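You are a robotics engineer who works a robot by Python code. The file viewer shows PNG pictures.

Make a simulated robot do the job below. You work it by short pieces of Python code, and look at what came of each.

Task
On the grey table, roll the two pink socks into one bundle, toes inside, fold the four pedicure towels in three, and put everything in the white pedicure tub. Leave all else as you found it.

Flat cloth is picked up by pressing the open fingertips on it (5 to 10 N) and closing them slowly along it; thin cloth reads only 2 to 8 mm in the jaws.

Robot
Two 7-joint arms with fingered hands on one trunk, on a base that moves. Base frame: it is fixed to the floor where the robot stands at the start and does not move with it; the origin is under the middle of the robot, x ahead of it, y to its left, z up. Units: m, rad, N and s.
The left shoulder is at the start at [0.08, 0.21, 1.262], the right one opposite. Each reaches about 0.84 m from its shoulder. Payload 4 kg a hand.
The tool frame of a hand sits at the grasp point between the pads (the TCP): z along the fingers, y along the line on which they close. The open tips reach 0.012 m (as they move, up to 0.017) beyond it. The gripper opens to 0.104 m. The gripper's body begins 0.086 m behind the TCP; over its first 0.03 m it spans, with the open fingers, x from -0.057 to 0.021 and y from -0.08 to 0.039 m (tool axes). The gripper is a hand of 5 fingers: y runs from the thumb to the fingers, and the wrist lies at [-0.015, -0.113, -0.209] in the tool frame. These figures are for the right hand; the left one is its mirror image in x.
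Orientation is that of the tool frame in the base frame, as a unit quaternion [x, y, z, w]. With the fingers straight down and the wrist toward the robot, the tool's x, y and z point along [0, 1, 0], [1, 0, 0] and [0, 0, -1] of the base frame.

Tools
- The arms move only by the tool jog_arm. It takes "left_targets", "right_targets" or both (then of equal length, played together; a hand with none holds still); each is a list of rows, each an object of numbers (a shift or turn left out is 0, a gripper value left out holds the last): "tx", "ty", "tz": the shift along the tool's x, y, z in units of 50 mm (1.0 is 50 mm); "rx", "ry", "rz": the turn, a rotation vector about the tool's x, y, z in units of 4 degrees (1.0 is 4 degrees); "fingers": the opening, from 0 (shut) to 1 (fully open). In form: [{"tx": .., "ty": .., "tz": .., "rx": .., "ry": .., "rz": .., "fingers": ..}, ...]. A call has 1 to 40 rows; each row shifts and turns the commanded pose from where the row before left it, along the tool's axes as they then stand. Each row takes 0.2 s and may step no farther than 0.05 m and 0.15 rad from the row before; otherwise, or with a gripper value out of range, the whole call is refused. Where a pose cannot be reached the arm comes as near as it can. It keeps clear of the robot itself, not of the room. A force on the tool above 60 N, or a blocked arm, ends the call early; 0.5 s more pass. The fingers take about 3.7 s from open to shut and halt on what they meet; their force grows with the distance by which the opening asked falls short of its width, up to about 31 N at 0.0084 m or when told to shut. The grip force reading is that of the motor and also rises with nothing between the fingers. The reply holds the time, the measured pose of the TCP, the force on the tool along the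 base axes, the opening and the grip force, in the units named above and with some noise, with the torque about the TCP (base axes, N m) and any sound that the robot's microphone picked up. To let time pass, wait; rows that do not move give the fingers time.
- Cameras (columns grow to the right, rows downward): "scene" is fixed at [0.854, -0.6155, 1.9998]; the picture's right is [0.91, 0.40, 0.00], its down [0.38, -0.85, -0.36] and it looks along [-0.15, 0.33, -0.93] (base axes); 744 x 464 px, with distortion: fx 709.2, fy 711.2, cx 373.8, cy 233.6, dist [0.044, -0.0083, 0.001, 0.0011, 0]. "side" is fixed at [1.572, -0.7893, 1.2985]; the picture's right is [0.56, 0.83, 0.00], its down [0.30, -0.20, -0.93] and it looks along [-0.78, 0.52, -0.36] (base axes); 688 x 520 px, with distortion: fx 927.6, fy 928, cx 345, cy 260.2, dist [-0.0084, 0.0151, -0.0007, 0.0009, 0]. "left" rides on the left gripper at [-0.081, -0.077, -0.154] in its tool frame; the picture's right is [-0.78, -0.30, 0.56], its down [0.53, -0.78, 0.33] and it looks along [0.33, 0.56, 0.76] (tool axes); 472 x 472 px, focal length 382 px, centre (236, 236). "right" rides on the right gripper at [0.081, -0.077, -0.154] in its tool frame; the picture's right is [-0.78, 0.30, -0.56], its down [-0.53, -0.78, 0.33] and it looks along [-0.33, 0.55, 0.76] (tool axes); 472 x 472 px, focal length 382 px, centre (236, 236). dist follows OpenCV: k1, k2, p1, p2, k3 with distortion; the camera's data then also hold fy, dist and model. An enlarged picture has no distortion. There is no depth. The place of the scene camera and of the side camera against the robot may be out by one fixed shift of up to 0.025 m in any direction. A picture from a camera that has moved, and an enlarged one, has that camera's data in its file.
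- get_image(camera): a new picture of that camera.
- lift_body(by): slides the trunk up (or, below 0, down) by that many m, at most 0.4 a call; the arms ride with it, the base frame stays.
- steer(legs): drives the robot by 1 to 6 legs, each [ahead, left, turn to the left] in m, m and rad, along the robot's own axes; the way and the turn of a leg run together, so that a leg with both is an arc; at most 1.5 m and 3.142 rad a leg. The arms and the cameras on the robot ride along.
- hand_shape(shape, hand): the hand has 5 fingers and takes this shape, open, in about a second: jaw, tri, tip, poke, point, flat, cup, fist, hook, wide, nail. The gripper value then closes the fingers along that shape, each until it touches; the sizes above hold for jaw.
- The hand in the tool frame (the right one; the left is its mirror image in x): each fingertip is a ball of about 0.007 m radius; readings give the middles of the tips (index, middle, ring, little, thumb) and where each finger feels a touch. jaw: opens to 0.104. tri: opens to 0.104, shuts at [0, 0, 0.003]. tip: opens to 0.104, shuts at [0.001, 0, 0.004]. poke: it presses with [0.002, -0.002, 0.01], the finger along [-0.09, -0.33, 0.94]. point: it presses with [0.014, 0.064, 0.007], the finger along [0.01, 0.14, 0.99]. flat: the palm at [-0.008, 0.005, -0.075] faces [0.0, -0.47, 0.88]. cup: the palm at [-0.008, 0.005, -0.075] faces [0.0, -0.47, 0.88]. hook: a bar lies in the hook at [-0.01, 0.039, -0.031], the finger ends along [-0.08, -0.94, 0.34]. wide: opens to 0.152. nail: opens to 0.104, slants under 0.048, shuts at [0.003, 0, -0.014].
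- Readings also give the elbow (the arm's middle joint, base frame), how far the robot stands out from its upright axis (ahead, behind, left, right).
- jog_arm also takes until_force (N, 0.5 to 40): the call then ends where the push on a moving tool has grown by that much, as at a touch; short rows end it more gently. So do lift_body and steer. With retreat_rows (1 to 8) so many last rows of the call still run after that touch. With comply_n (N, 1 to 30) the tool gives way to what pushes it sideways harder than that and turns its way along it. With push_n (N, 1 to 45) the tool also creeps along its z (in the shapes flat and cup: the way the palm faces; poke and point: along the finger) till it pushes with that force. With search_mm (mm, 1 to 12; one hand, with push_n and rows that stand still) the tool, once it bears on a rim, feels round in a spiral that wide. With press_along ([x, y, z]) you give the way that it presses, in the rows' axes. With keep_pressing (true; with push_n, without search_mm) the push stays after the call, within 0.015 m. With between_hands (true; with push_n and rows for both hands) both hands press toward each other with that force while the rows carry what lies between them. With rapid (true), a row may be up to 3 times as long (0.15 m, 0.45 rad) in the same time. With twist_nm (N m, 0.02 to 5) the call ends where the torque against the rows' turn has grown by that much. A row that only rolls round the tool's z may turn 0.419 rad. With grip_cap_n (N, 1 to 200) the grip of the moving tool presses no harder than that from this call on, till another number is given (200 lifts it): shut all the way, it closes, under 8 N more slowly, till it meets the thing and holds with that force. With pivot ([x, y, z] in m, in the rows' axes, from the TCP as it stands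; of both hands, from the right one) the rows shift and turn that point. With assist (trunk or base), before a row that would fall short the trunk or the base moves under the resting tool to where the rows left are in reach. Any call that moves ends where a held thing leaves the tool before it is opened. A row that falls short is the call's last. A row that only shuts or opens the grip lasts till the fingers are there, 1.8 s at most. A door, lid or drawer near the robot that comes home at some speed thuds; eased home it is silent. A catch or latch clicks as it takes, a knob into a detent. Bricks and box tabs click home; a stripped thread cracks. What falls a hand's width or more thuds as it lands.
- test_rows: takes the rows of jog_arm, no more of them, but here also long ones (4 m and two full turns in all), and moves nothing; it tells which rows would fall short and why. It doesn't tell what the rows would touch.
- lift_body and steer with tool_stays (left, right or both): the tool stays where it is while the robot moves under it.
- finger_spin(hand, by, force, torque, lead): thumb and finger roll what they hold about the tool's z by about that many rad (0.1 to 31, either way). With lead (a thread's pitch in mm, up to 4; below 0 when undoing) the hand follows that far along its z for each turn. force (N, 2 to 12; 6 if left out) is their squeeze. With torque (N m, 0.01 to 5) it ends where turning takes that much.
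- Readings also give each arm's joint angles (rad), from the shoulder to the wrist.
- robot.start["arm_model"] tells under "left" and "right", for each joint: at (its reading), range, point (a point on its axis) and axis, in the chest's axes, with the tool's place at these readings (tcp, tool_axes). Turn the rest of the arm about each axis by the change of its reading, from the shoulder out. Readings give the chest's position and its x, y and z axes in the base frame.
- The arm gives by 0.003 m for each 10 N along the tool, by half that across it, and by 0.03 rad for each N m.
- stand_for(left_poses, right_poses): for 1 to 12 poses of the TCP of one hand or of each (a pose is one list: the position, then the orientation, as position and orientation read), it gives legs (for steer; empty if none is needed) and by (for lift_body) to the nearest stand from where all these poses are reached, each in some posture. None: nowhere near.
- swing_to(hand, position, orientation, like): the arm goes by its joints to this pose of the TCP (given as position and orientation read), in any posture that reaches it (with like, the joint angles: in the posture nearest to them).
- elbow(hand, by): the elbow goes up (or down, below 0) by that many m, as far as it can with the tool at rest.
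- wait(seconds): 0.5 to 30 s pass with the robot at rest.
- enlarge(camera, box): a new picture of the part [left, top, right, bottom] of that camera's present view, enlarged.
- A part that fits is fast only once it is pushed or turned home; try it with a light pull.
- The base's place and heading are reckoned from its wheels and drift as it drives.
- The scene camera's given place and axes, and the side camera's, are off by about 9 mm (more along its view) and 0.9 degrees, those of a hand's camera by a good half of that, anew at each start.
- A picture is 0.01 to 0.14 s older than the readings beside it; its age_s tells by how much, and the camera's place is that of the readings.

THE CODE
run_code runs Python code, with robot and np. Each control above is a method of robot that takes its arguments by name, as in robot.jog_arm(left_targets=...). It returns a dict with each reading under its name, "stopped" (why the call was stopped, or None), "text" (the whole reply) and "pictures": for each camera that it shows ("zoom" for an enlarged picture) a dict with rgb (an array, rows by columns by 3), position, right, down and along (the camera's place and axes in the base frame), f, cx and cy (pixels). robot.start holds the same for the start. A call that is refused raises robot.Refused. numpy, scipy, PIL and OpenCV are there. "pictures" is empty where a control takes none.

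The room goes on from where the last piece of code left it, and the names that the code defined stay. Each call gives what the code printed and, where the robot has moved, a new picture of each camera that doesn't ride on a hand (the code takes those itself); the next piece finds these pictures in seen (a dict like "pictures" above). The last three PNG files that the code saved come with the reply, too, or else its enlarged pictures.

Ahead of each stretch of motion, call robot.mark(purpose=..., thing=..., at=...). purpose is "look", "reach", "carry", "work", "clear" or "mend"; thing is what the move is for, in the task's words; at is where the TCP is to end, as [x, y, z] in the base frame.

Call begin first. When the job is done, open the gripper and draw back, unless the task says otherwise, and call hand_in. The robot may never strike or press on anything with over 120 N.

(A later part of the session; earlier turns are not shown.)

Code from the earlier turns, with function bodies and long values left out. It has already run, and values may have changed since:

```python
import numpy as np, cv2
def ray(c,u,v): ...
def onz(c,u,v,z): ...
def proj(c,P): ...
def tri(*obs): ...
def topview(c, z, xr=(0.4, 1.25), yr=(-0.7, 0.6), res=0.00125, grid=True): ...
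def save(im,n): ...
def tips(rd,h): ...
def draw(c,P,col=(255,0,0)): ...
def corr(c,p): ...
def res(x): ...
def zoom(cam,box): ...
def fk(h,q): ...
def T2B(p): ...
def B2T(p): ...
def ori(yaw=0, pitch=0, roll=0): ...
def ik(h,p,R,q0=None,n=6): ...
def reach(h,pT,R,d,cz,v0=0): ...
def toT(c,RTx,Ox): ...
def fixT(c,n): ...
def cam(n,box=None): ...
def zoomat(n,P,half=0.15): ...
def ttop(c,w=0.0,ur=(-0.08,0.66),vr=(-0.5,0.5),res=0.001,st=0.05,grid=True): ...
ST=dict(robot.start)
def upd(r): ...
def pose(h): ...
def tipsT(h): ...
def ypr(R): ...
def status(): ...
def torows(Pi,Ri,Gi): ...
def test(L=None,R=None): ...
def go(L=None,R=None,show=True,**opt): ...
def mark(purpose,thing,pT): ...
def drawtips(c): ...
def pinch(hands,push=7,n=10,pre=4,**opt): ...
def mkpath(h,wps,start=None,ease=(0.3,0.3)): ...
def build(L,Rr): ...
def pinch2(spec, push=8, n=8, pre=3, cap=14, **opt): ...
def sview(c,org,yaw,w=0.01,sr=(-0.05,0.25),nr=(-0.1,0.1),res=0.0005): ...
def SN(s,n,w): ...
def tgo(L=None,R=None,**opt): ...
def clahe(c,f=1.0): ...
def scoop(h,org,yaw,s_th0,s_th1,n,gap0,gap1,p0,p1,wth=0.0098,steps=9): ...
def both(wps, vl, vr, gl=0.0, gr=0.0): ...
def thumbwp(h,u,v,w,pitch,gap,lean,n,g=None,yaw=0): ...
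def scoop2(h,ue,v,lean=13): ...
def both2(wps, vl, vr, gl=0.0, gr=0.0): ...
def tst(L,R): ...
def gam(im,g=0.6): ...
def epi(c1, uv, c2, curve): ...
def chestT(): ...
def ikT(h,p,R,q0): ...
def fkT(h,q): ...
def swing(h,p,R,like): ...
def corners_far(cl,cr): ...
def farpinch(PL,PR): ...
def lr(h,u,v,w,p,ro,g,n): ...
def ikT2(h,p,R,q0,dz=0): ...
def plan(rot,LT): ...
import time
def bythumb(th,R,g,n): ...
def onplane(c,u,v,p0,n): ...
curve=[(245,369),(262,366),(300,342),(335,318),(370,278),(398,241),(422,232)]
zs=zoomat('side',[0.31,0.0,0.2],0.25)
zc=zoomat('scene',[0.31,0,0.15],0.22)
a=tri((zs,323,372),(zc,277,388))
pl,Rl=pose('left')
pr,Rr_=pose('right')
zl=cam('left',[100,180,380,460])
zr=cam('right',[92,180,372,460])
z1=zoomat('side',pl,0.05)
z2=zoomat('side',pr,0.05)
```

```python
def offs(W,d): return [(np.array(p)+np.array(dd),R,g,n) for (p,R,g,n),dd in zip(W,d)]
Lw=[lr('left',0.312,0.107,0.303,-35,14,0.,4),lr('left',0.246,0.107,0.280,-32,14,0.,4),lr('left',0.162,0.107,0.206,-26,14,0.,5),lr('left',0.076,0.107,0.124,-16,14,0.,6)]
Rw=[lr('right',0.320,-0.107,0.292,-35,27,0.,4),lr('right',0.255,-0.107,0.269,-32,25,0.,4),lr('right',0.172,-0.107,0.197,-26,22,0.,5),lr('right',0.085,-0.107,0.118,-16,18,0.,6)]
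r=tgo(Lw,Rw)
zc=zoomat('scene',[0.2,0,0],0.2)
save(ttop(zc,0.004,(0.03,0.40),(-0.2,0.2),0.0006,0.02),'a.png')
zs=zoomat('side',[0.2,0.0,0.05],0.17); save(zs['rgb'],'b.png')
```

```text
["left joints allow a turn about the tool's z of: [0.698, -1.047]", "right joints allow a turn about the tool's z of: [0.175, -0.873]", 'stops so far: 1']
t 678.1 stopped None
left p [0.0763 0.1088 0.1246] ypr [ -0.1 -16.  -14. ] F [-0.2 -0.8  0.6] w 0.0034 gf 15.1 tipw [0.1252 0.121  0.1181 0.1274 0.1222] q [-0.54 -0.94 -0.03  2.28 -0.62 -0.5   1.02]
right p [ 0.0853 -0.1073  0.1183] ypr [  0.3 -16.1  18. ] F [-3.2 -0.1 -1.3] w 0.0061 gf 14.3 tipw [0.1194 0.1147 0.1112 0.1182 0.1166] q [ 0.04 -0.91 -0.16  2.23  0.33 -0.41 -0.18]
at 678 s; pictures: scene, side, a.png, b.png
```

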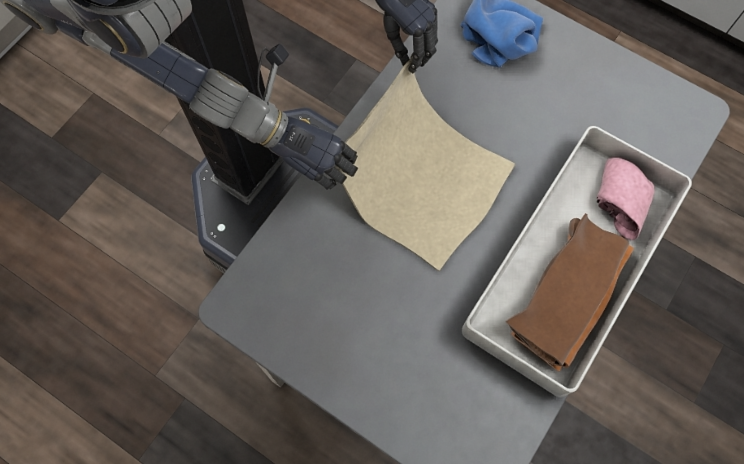

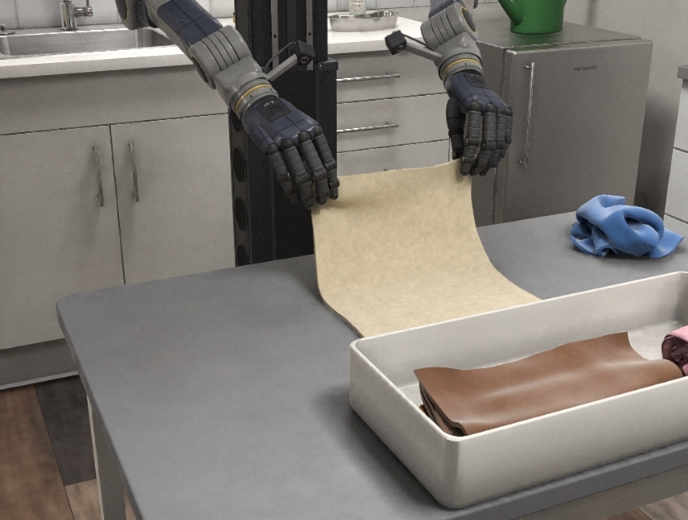

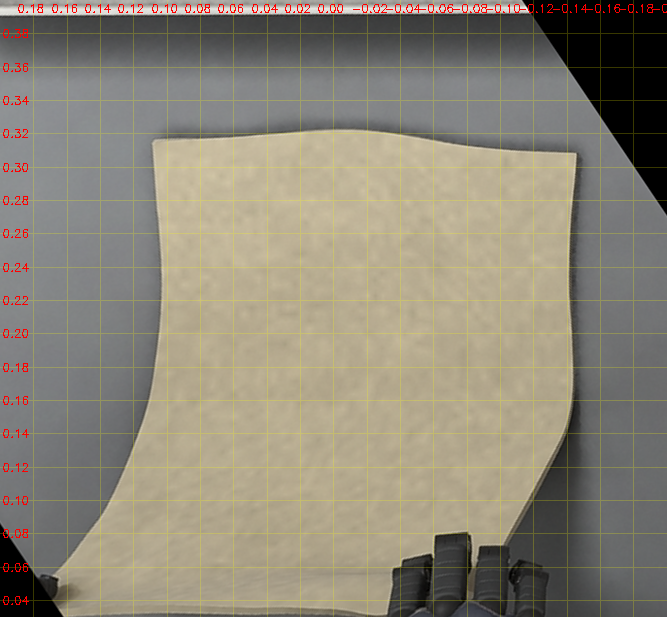

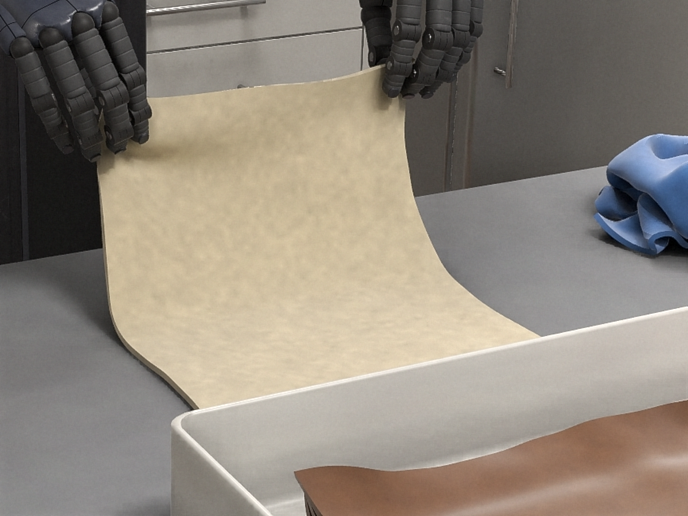

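```python
mark('work','cream pedicure towel',[0.176,0.093,0.033])
Lw=[lr('left',0.108,0.098,0.105,-4,13,0.,4),lr('left',0.149,0.094,0.074,14,12,0.,4),lr('left',0.176,0.093,0.033,30,11,0.,5)]
Rw=[lr('right',0.109,-0.117,0.101,-4,16,0.,4),lr('right',0.144,-0.121,0.072,14,14,0.,4),lr('right',0.168,-0.122,0.033,30,12,0.,5)]
r=tgo(Lw,Rw)
zc=zoomat('scene',[0.2,0,0],0.2)
save(ttop(zc,0.010,(0.03,0.40),(-0.2,0.2),0.0006,0.02),'a.png')
zl=cam('left'); zr=cam('right'); save(gam(np.hstack([zl['rgb'],zr['rgb']]),0.7),'c.png')
```

```text
["left joints allow a turn about the tool's z of: [2.443, -2.443]", "right joints allow a turn about the tool's z of: [0.873, -2.618]", 'stops so far: 1']
t 681.7 stopped None
left p [0.177  0.0929 0.0323] ypr [  0.2  30.1 -10.8] F [3.  0.6 1.5] w 0.0034 gf 14.9 tipw [0.0252 0.0252 0.0255 0.0334 0.0339] q [-0.72  0.13  0.6   1.64  0.06 -1.6   0.23]
right p [ 0.168  -0.1226  0.0319] ypr [-0.4 30.3 11.9] F [-2.7 -0.9  1.6] w 0.0058 gf 15.1 tipw [0.0256 0.0239 0.0238 0.0317 0.0332] q [ 0.29  0.08 -0.45  1.67  0.18 -1.59  0.3 ]
at 682 s; pictures: scene, side, a.png, c.png
```

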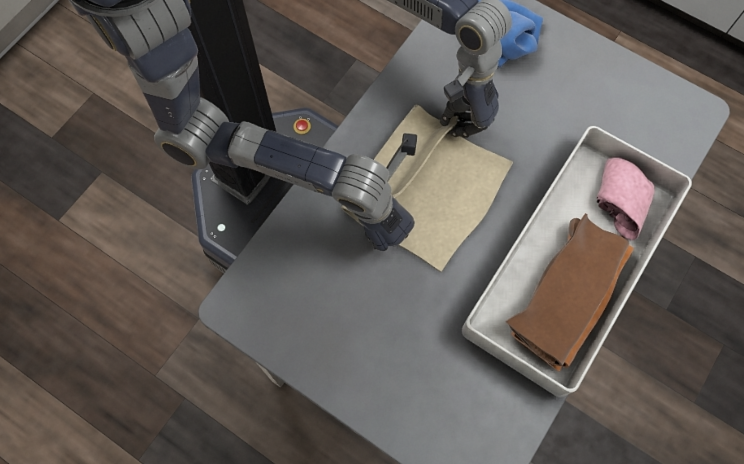

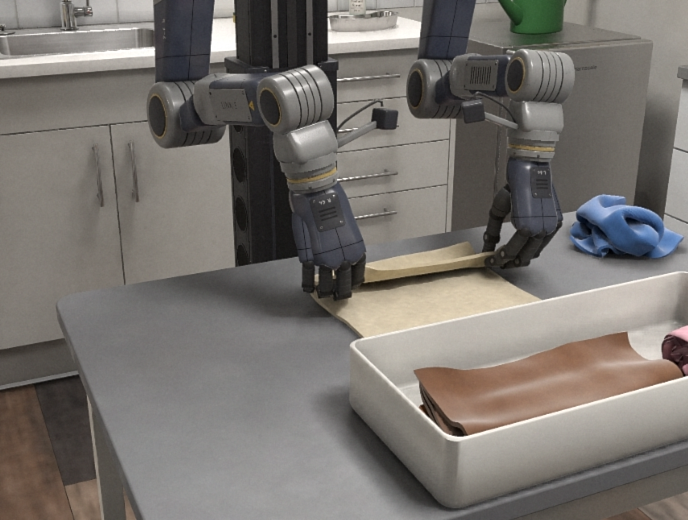

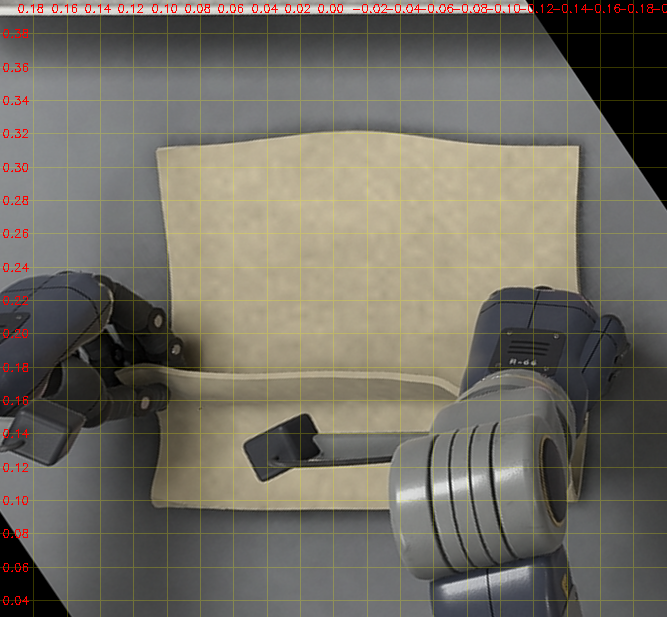

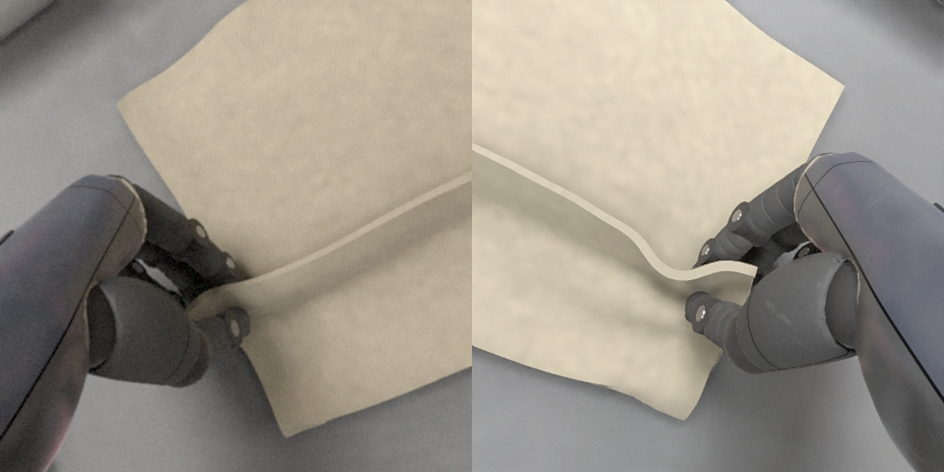

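```python
mark('clear','cream pedicure towel',[0.288,0.085,0.06])
Lw=[lr('left',0.180,0.093,0.032,30,11,0.12,2),lr('left',0.185,0.093,0.034,27,11,0.38,5),lr('left',0.201,0.091,0.066,19,9,0.42,3),lr('left',0.288,0.085,0.06,4,5,0.42,5)]
Rw=[lr('right',0.173,-0.122,0.032,30,12,0.12,2),lr('right',0.180,-0.122,0.034,27,12,0.38,5),lr('right',0.197,-0.123,0.066,19,9,0.42,3),lr('right',0.288,-0.125,0.06,4,5,0.42,5)]
r=tgo(Lw,Rw)
zc=zoomat('scene',[0.2,0,0],0.2)
save(ttop(zc,0.006,(0.03,0.40),(-0.2,0.2),0.0006,0.02),'a.png')
zl=cam('left'); zr=cam('right'); save(gam(np.hstack([zl['rgb'],zr['rgb']]),0.7),'c.png')
save(np.hstack([ttop(zl,0.004,(0.14,0.38),(-0.04,0.16),0.0005,0.02),ttop(zr,0.004,(0.14,0.38),(-0.2,0.0),0.0005,0.02)]),'b.png')
```

```text
["left joints allow a turn about the tool's z of: [3.142, -2.793]", "right joints allow a turn about the tool's z of: [2.793, -3.142]", 'stops so far: 1']
t 685.9 stopped None
left p [0.2862 0.0852 0.0605] ypr [ 0.1  4.3 -4.9] F [1.5 0.7 2. ] w 0.0442 gf 0.0 tipw [0.0547 0.0543 0.0563 0.0662 0.0604] q [-0.78  0.2   0.61  1.62 -0.14 -1.2   0.2 ]
right p [ 0.287  -0.125   0.0605] ypr [0.1 3.8 4.7] F [-1.8 -0.2  2.2] w 0.0439 gf 0.1 tipw [0.0555 0.0538 0.0561 0.0663 0.0596] q [ 0.23  0.17 -0.49  1.63 -0.01 -1.2   0.3 ]
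at 686 s; pictures: scene, side, a.png, c.png, b.png
```

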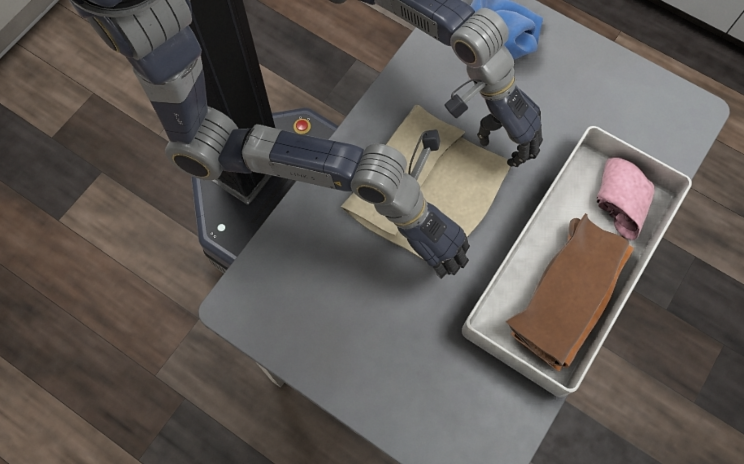

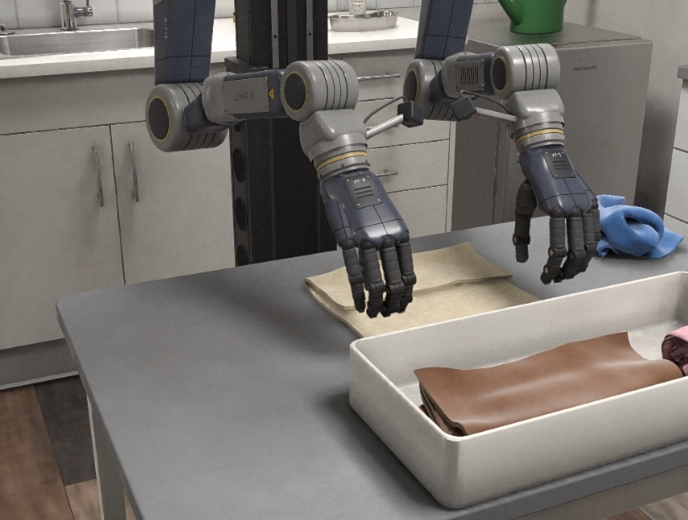

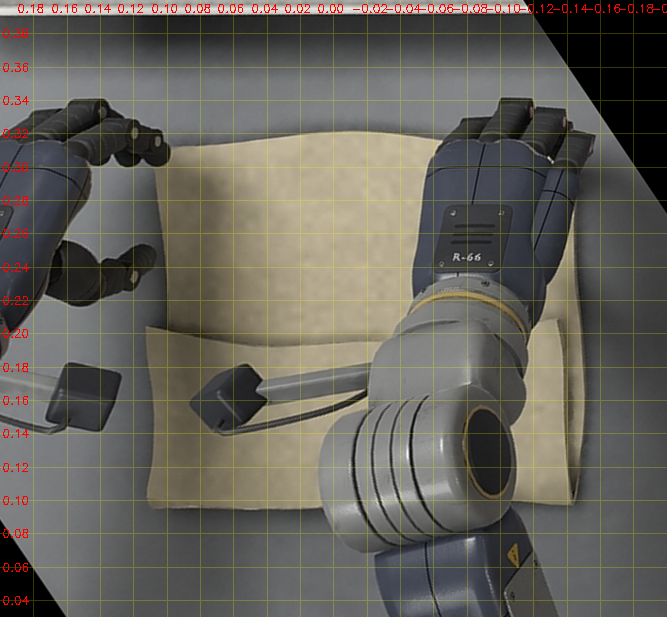

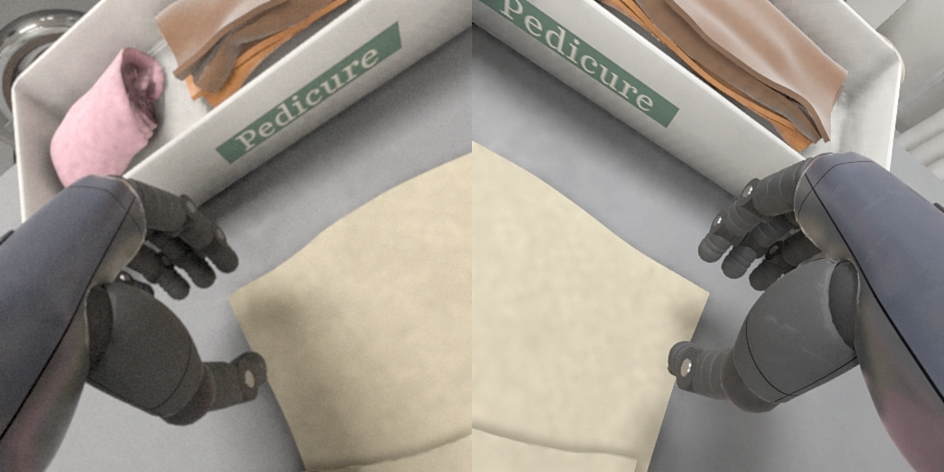

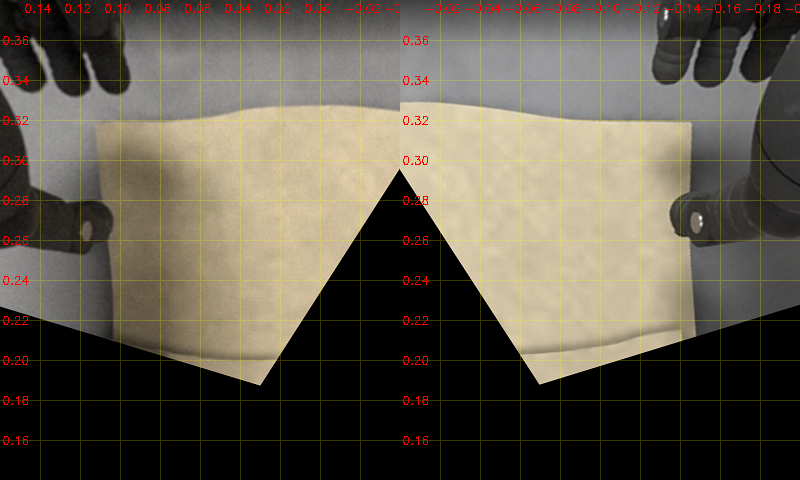

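```python
def farpinch2(PL,PR,p0=0,p1=-1,push=9):
    PL=np.array(PL);PR=np.array(PR)
    r=tgo([(PL+[-0.003,0,0.015],ori(0,1,-4),0.4,3),(PL,ori(0,p0,-4),0.38,3)],[(PR+[-0.003,0,0.015],ori(0,1,4),0.4,3),(PR,ori(0,p0,4),0.38,3)],show=False)
    if r:
        r=pinch2({'left':([-0.015,0,0],ori(0,p1,-4)),'right':([-0.015,0,0],ori(0,p1,4))},push=push,n=7,pre=2,cap=14)
    print(ST['left_fingertips'],ST['right_fingertips'])
    zl=cam('left',[140,220,340,420]); zr=cam('right',[132,220,332,420]); save(gam(np.hstack([zl['rgb'],zr['rgb']]),0.6),'c.png')
mark('reach','cream pedicure towel',[0.292,0.089,0.015])
farpinch2([0.306,0.089,0.0172],[0.306,-0.126,0.0172],push=8)
```

```text
['left_mean force: [1.79, 0.14, 9.5]', 'right_mean force: [-1.85, -0.09, 9.67]', 'stops so far: 1']
t 690.2 stopped None
left p [0.2935 0.088  0.0167] ypr [-0.4 -1.7 -4.2] F [ 1.9 -0.1  9.7] w 0.0 gf 12.6 tipw [0.0131 0.0107 0.0133 0.0258 0.0118] q [-0.8   0.1   0.58  1.51 -0.15 -0.92  0.27]
right p [ 0.2929 -0.1249  0.0169] ypr [ 0.2 -1.1  4.2] F [-2.5  0.5 10.1] w 0.0 gf 13.9 tipw [0.012  0.0121 0.0135 0.0259 0.0122] q [ 0.23  0.09 -0.48  1.52 -0.07 -0.94  0.3 ]
[[-0.0061, 0.0022, 0.0041], [0.0128, 0.0041, 0.0052], [0.0281, 0.0006, 0.0014], [0.0432, 0.0019, -0.0122], [0.0002, -0.014, 0.0044]] [[0.0058, 0.0041, 0.0054], [-0.0111, 0.0016, 0.004], [-0.0278, 0.0005, 0.0014], [-0.0429, 0.0012, -0.0122], [0.0, -0.0117, 0.0044]]
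at 690 s; pictures: scene, side, c.png
```

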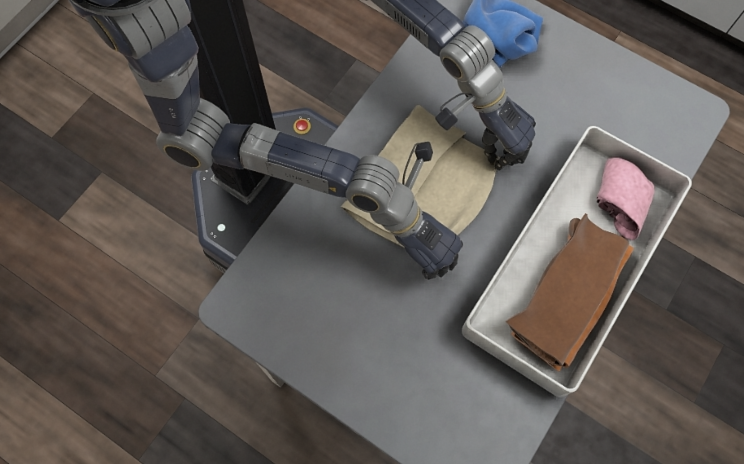

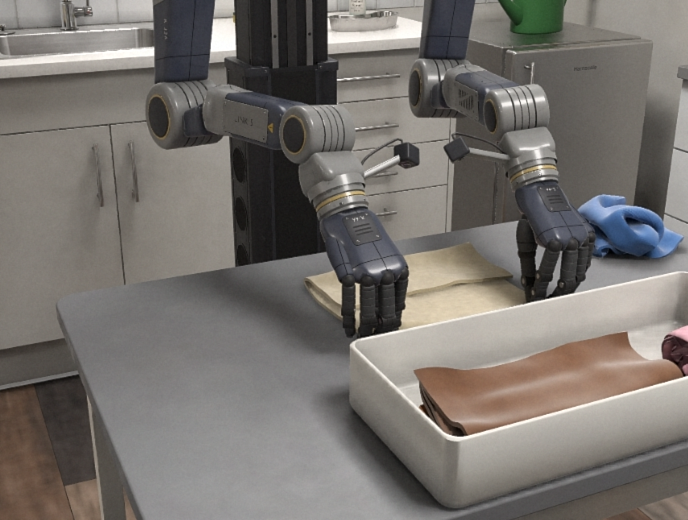

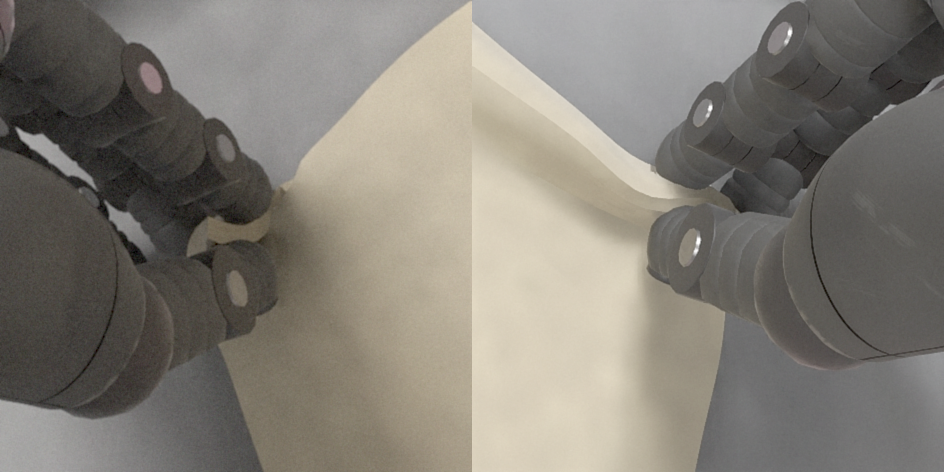

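```python
mark('work','cream pedicure towel',[0.125,0.089,0.04])
r=tgo(*both([(0.290,0.042,-4,5,3),(0.258,0.072,-14,8,3)],0.088,-0.125))
zl=cam('left',[100,180,380,460]); zr=cam('right',[92,180,372,460]); save(gam(np.hstack([zl['rgb'],zr['rgb']]),0.6),'c.png')
```

```text
["left joints allow a turn about the tool's z of: [4.363, -3.665]", "right joints allow a turn about the tool's z of: [1.92, -4.363]", 'stops so far: 1']
t 692.5 stopped None
left p [0.2556 0.0883 0.0676] ypr [  0.3 -13.6  -7.8] F [ 0.  -0.2  0. ] w 0.0 gf 13.9 tipw [0.0655 0.0623 0.0626 0.074  0.0619] q [-0.86 -0.19  0.46  1.8  -0.23 -0.78  0.58]
right p [ 0.2554 -0.124   0.0683] ypr [ -0.5 -13.8   8. ] F [-2.5 -0.5  0.3] w 0.0 gf 14.0 tipw [0.0648 0.0633 0.0633 0.0745 0.0618] q [ 0.26 -0.2  -0.42  1.82 -0.09 -0.74  0.18]
at 693 s; pictures: scene, side, c.png
```

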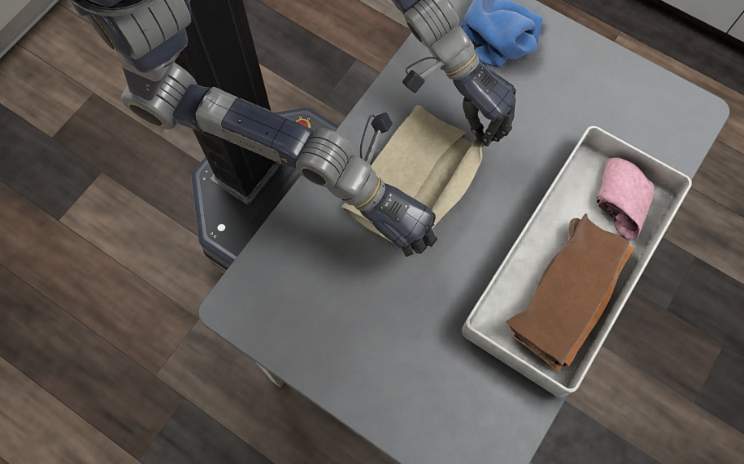

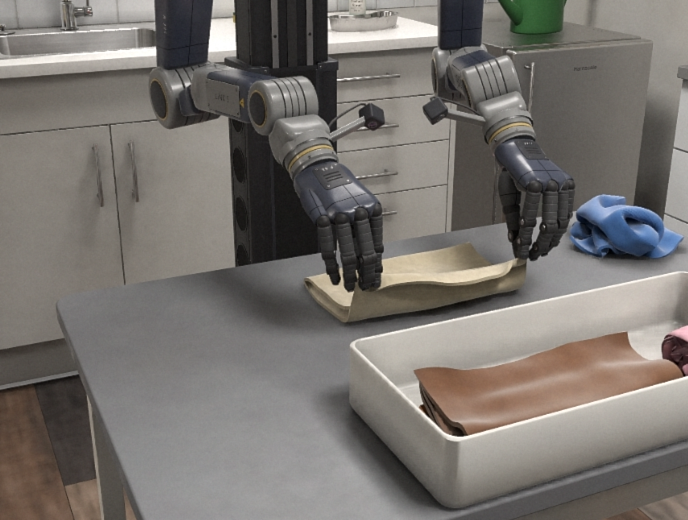

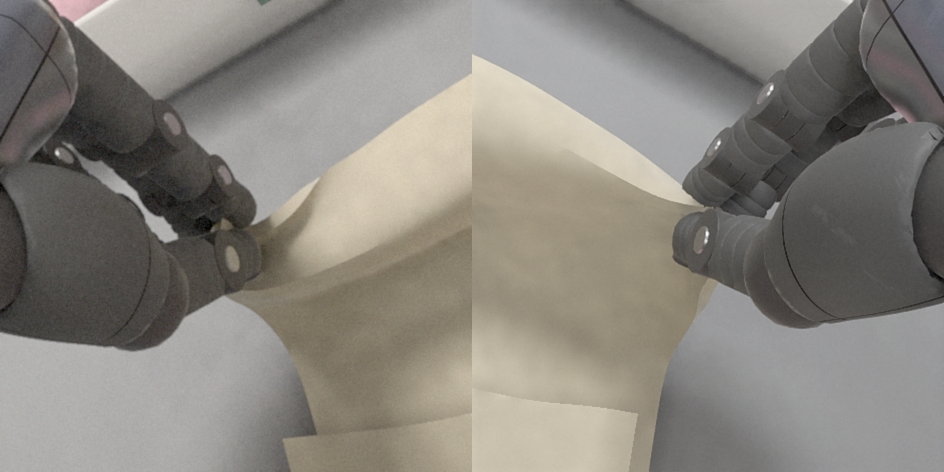

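```python
r=tgo(*both([(0.21,0.083,-25,10,3),(0.170,0.068,-36,12,3),(0.147,0.047,-48,12,3)],0.089,-0.126))
zc=zoomat('scene',[0.2,0,0],0.2)
save(ttop(zc,0.015,(0.03,0.32),(-0.2,0.2),0.0006,0.02),'a.png')
zs=zoomat('side',[0.17,-0.02,0.03],0.13); save(zs['rgb'],'b.png')
zl=cam('left'); zr=cam('right'); save(gam(np.hstack([zl['rgb'],zr['rgb']]),0.7),'c.png')
```

```text
["left joints allow a turn about the tool's z of: [1.92, -2.967]", "right joints allow a turn about the tool's z of: [0.698, -1.92]", 'stops so far: 1']
t 695.9 stopped None
left p [0.1482 0.089  0.0476] ypr [ -0. -48. -12.] F [-0.5 -2.  -0.6] w 0.0 gf 14.4 tipw [0.0491 0.0449 0.0432 0.051  0.0384] q [-0.78 -0.6  -0.03  1.55 -2.18 -0.81  2.54]
right p [ 0.1477 -0.1278  0.0465] ypr [  0.3 -47.9  12.1] F [-2.9 -0.8 -1.9] w 0.0 gf 14.4 tipw [0.0485 0.0446 0.042  0.0493 0.0361] q [-0.2  -0.65 -0.08  1.56  0.16  0.6  -0.03]
at 696 s; pictures: scene, side, a.png, b.png, c.png
```

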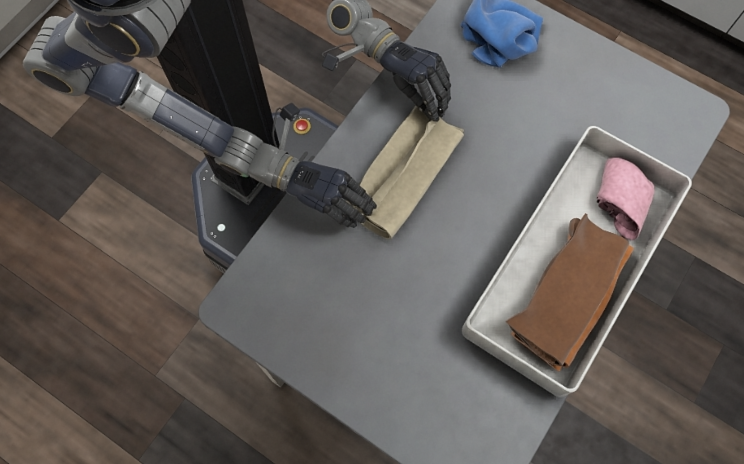

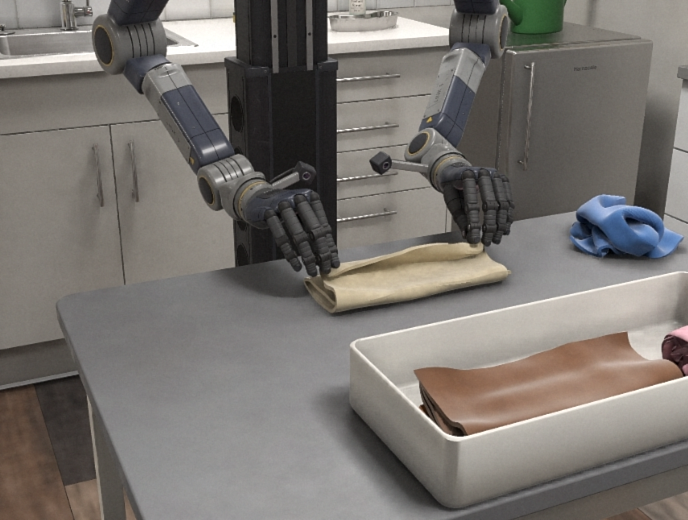

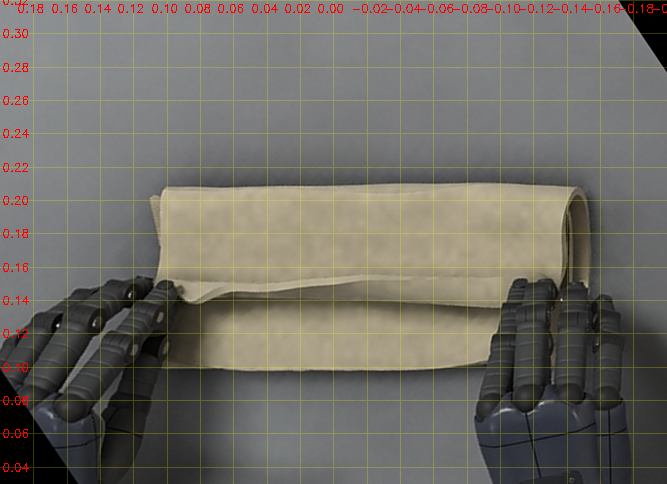

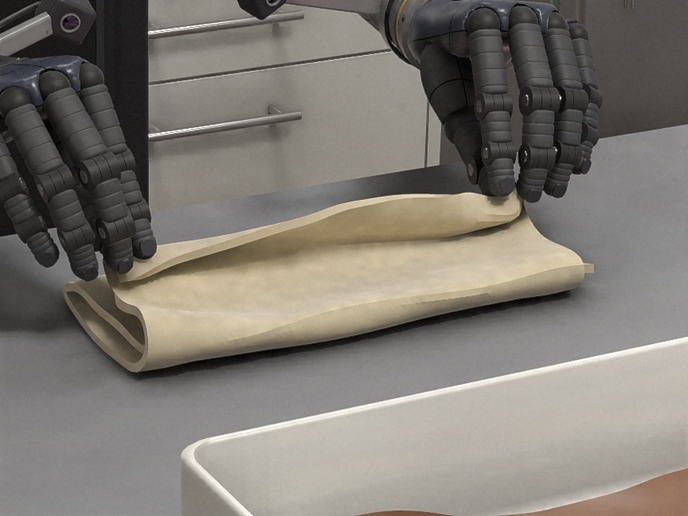

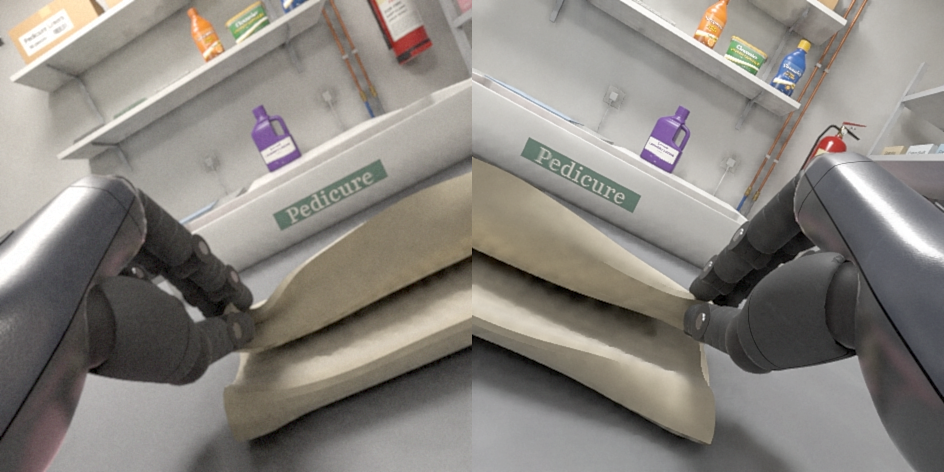

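```python
mark('clear','cream pedicure towel',[0.10,0.075,0.057])
Lw=[lr('left',0.138,0.089,0.041,-52,12,0.,2),lr('left',0.134,0.089,0.049,-52,12,0.28,4),lr('left',0.095,0.075,0.057,-46,12,0.45,4)]
Rw=[lr('right',0.139,-0.126,0.041,-52,12,0.,2),lr('right',0.134,-0.126,0.049,-52,12,0.28,4),lr('right',0.095,-0.115,0.057,-46,12,0.45,4)]
r=tgo(Lw,Rw)
zc=zoomat('scene',[0.2,0,0],0.2)
save(ttop(zc,0.015,(0.03,0.32),(-0.2,0.2),0.0006,0.02),'a.png')
zs=zoomat('side',[0.17,-0.02,0.03],0.13); save(zs['rgb'],'b.png')
zl=cam('left'); zr=cam('right'); save(gam(np.hstack([zl['rgb'],zr['rgb']]),0.7),'c.png')
```

```text
["left joints allow a turn about the tool's z of: [3.142, -2.793]", "right joints allow a turn about the tool's z of: [0.698, -1.92]", 'stops so far: 1']
t 698.4 stopped None
left p [0.0938 0.0754 0.0569] ypr [  0.  -46.2 -11.8] F [ 0.5 -1.6  0. ] w 0.0452 gf 0.1 tipw [0.0768 0.0744 0.0758 0.0829 0.0323] q [-0.71 -0.7  -0.21  1.62 -2.15 -0.9   2.45]
right p [ 0.0944 -0.1149  0.0569] ypr [  0.1 -46.   11.6] F [-2.9 -1.5 -2. ] w 0.0466 gf 0.1 tipw [0.0776 0.0736 0.0747 0.0827 0.0326] q [-0.14 -0.81 -0.17  1.64  0.16  0.65 -0.1 ]
at 698 s; pictures: scene, side, a.png, b.png, c.png
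```

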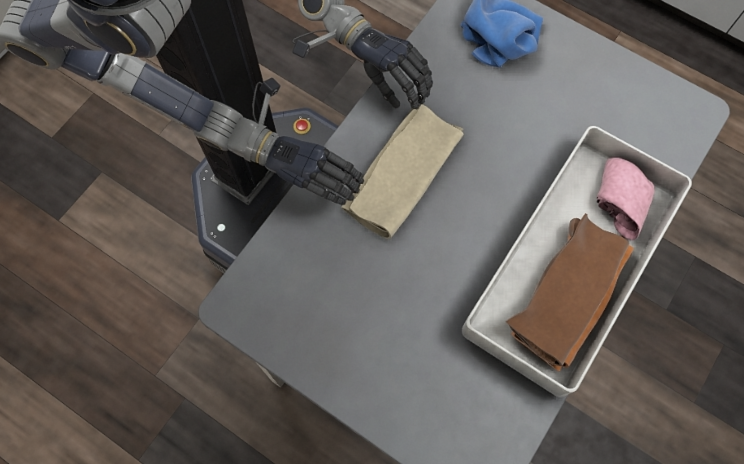

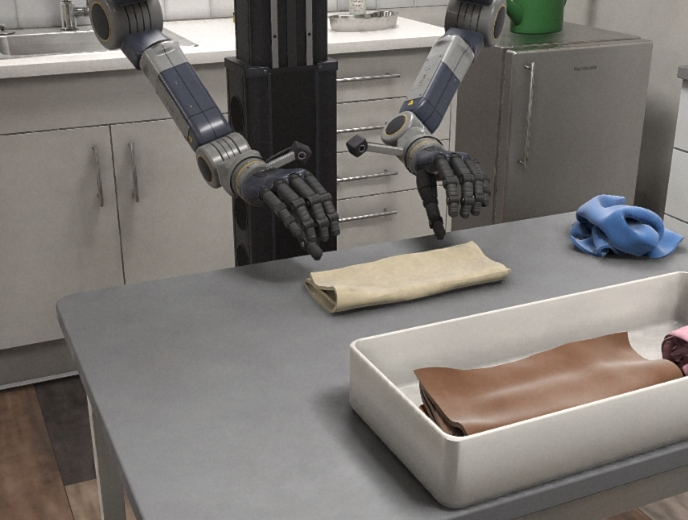

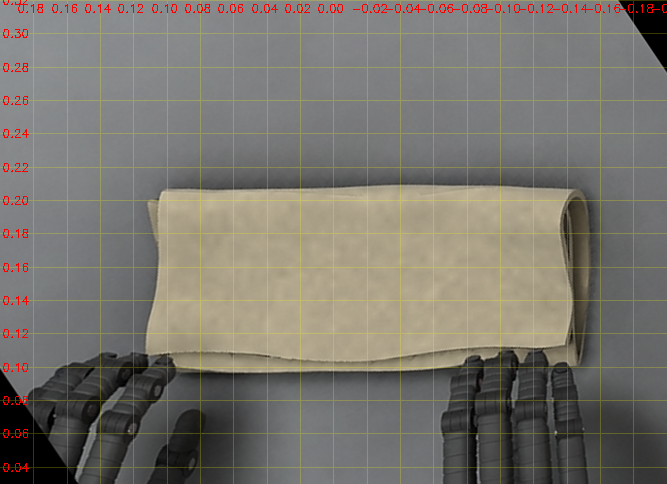

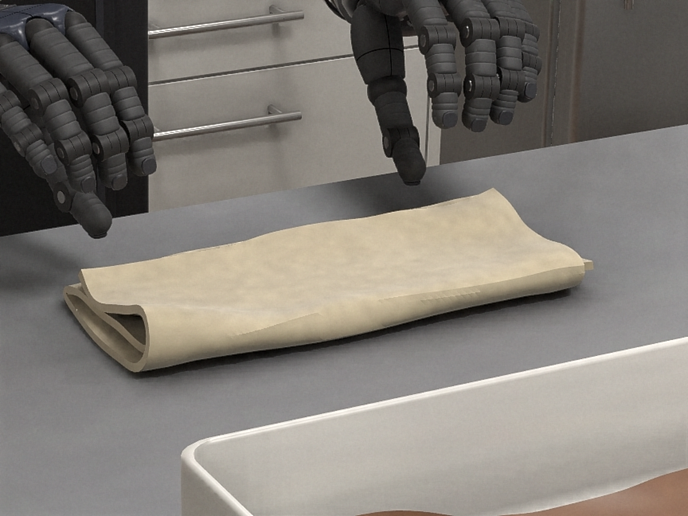

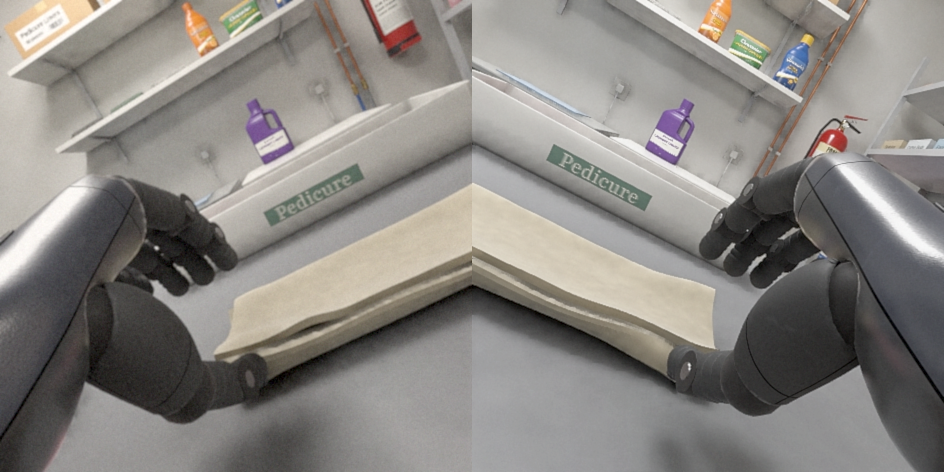

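```python
save(np.hstack([ttop(zl,0.008,(0.04,0.24),(-0.06,0.14),0.0005,0.02),ttop(zr,0.008,(0.04,0.24),(-0.18,0.02),0.0005,0.02)]),'a.png')
zt=zoomat('scene',[0.49,0,0.04],0.22); zst=zoomat('side',[0.49,-0.02,0.04],0.16)
save(ttop(zt,0.042,(0.36,0.63),(-0.26,0.25),0.0006,0.02),'b.png'); save(zst['rgb'],'c.png')
```

```text
at 698 s; pictures: a.png, b.png, c.png
```

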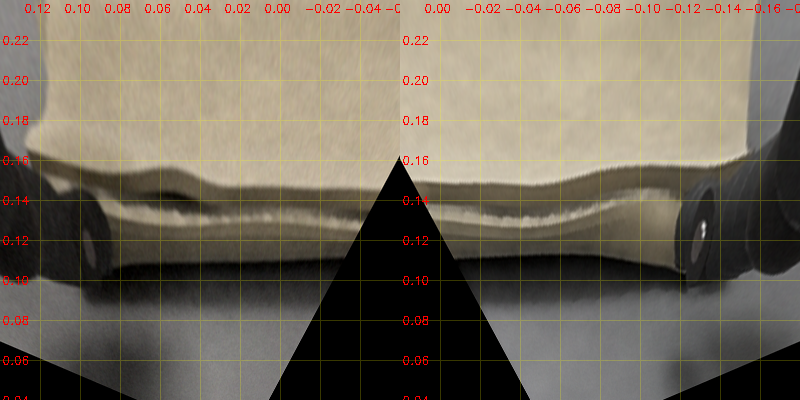

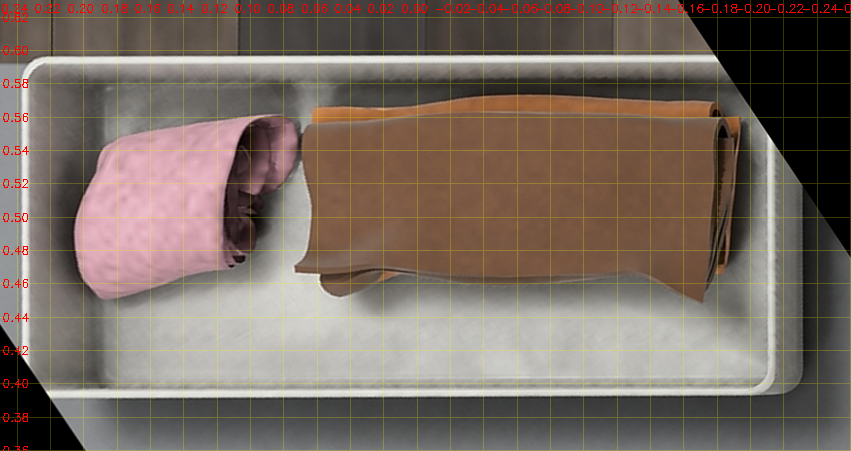

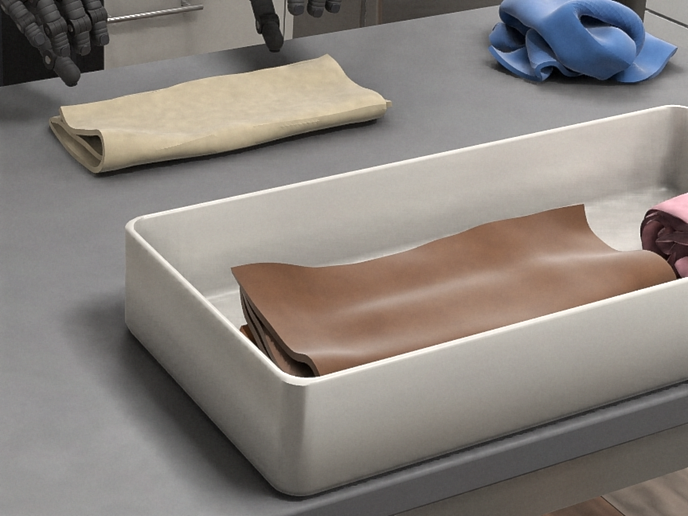

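```python
mark('reach','cream pedicure towel',[0.13,0.055,0.02])
WL=scoop2('left',0.101,0.055); WR=scoop2('right',0.101,-0.10)
r=tgo(WL,WR,grip_cap_n=14)
print(ST['left_fingertips'],ST['right_fingertips'])
zl=cam('left',[100,180,380,460]); zr=cam('right',[92,180,372,460]); save(gam(np.hstack([zl['rgb'],zr['rgb']]),0.6),'c.png')
zs=zoomat('side',[0.17,-0.02,0.03],0.13); save(zs['rgb'],'b.png')
```

```text
['left_mean force: [-1.68, -0.75, -0.14]', 'right_mean force: [-2.47, -0.27, 0.36]', "left joints allow a turn about the tool's z of: [1.745, -2.443]", "right joints allow a turn about the tool's z of: [0.698, -1.745]", 'stops so far: 1']
t 702.7 stopped None
left p [0.1302 0.0551 0.0225] ypr [  0.  -41.6 -13.4] F [-1.4 -1.1 -0.1] w 0.0099 gf 13.9 tipw [0.0295 0.0255 0.0232 0.0298 0.0198] q [-0.6  -0.57 -0.18  1.52 -2.17 -0.71  2.48]
right p [ 0.131  -0.1005  0.0216] ypr [ -0.3 -42.1  13.5] F [-2.  -0.7  0.6] w 0.0105 gf 14.4 tipw [0.0292 0.0251 0.023  0.0287 0.0183] q [-0.16 -0.65 -0.18  1.53  0.26  0.53 -0.14]
[[-0.0058, 0.0135, 0.004], [0.0104, 0.0115, 0.0038], [0.0282, 0.009, 0.0005], [0.0433, 0.0084, -0.0128], [-0.0023, -0.0048, -0.0002]] [[0.0073, 0.0129, 0.0032], [-0.011, 0.0124, 0.004], [-0.0286, 0.009, -0.0005], [-0.0436, 0.0087, -0.0122], [0.0022, -0.0056, -0.0001]]
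at 703 s; pictures: scene, side, c.png, b.png
```

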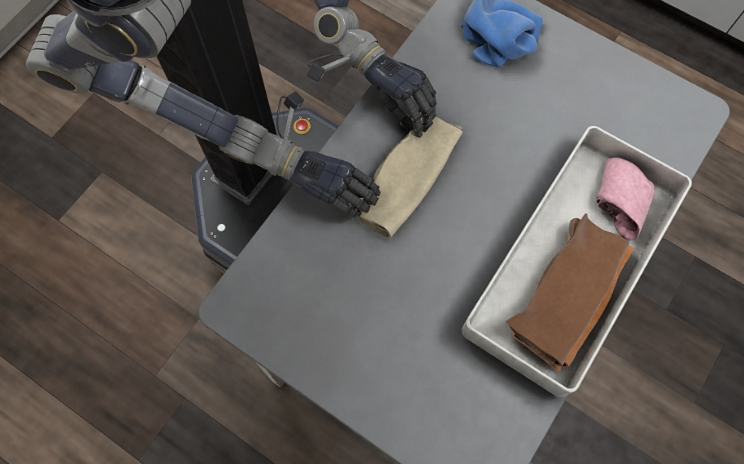

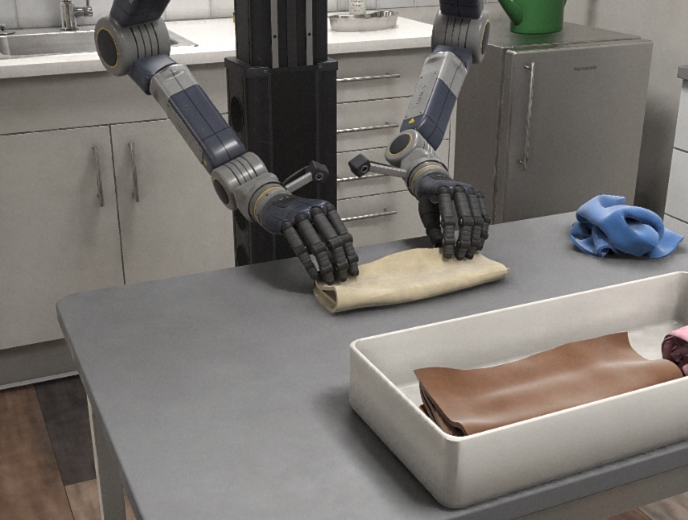

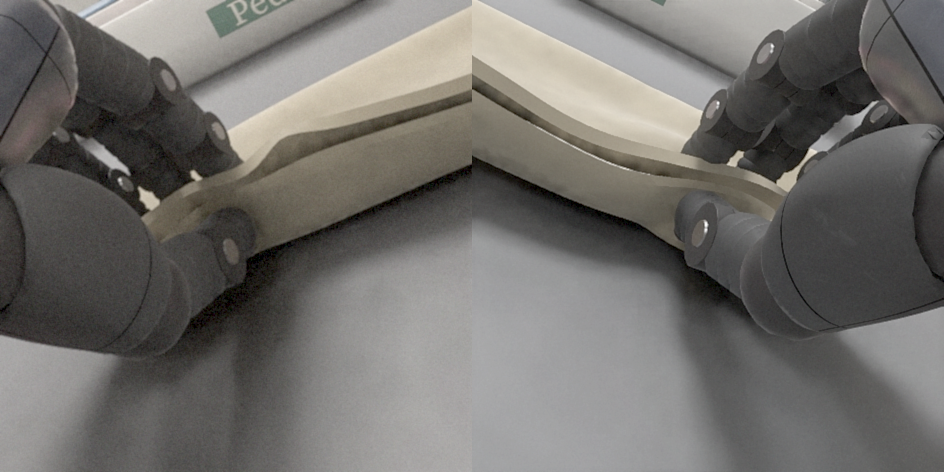

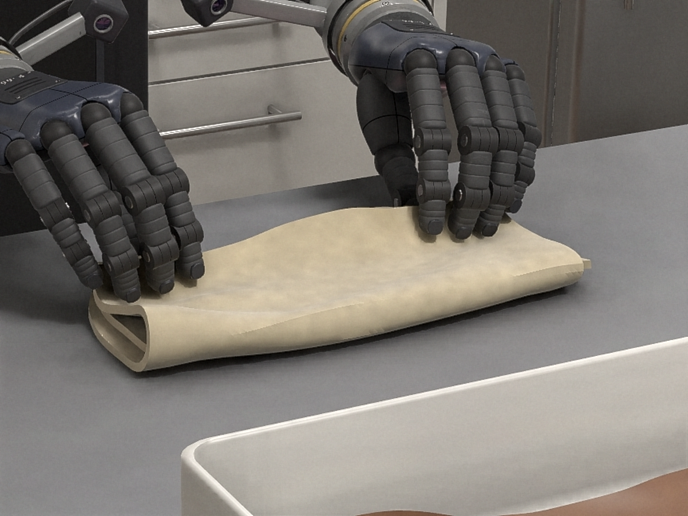

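```python
mark('carry','cream pedicure towel',[0.484,0.02,0.069])
r=tgo(*both2([(0.146,0,0.065,-26,13,4),(0.175,-0.005,0.128,-12,13,4),(0.28,-0.017,0.182,-12,13,4),(0.43,-0.03,0.192,-20,13,5),(0.53,-0.035,0.163,-27,13,5),(0.545,-0.035,0.142,-28,13,2)],0.055,-0.10))
zt=zoomat('scene',[0.49,-0.03,0.07],0.2); zst=zoomat('side',[0.52,-0.05,0.08],0.16)
save(zt['rgb'],'a.png'); save(zst['rgb'],'b.png')
zl=cam('left'); zr=cam('right'); save(gam(np.hstack([zl['rgb'],zr['rgb']]),0.7),'c.png')
```

```text
["left joints allow a turn about the tool's z of: [0.175, -1.222]", "right joints allow a turn about the tool's z of: [1.571, 0.0]", 'stops so far: 1']
t 708.8 stopped None
left p [0.5461 0.0203 0.1413] ypr [ -0.2 -27.9 -12.8] F [-0.1 -2.5  0. ] w 0.0054 gf 14.1 tipw [0.1444 0.1409 0.1369 0.1462 0.1378] q [-0.28  0.73  0.07  0.82 -0.12 -0.39  0.29]
right p [ 0.5456 -0.1344  0.1414] ypr [  0.4 -27.7  12.5] F [-3.3 -0.5  0.4] w 0.0054 gf 14.1 tipw [0.1437 0.1407 0.137  0.1459 0.1377] q [ 0.27  0.76 -0.72  0.9   0.29 -0.38  0.41]
at 709 s; pictures: scene, side, a.png, b.png, c.png
```

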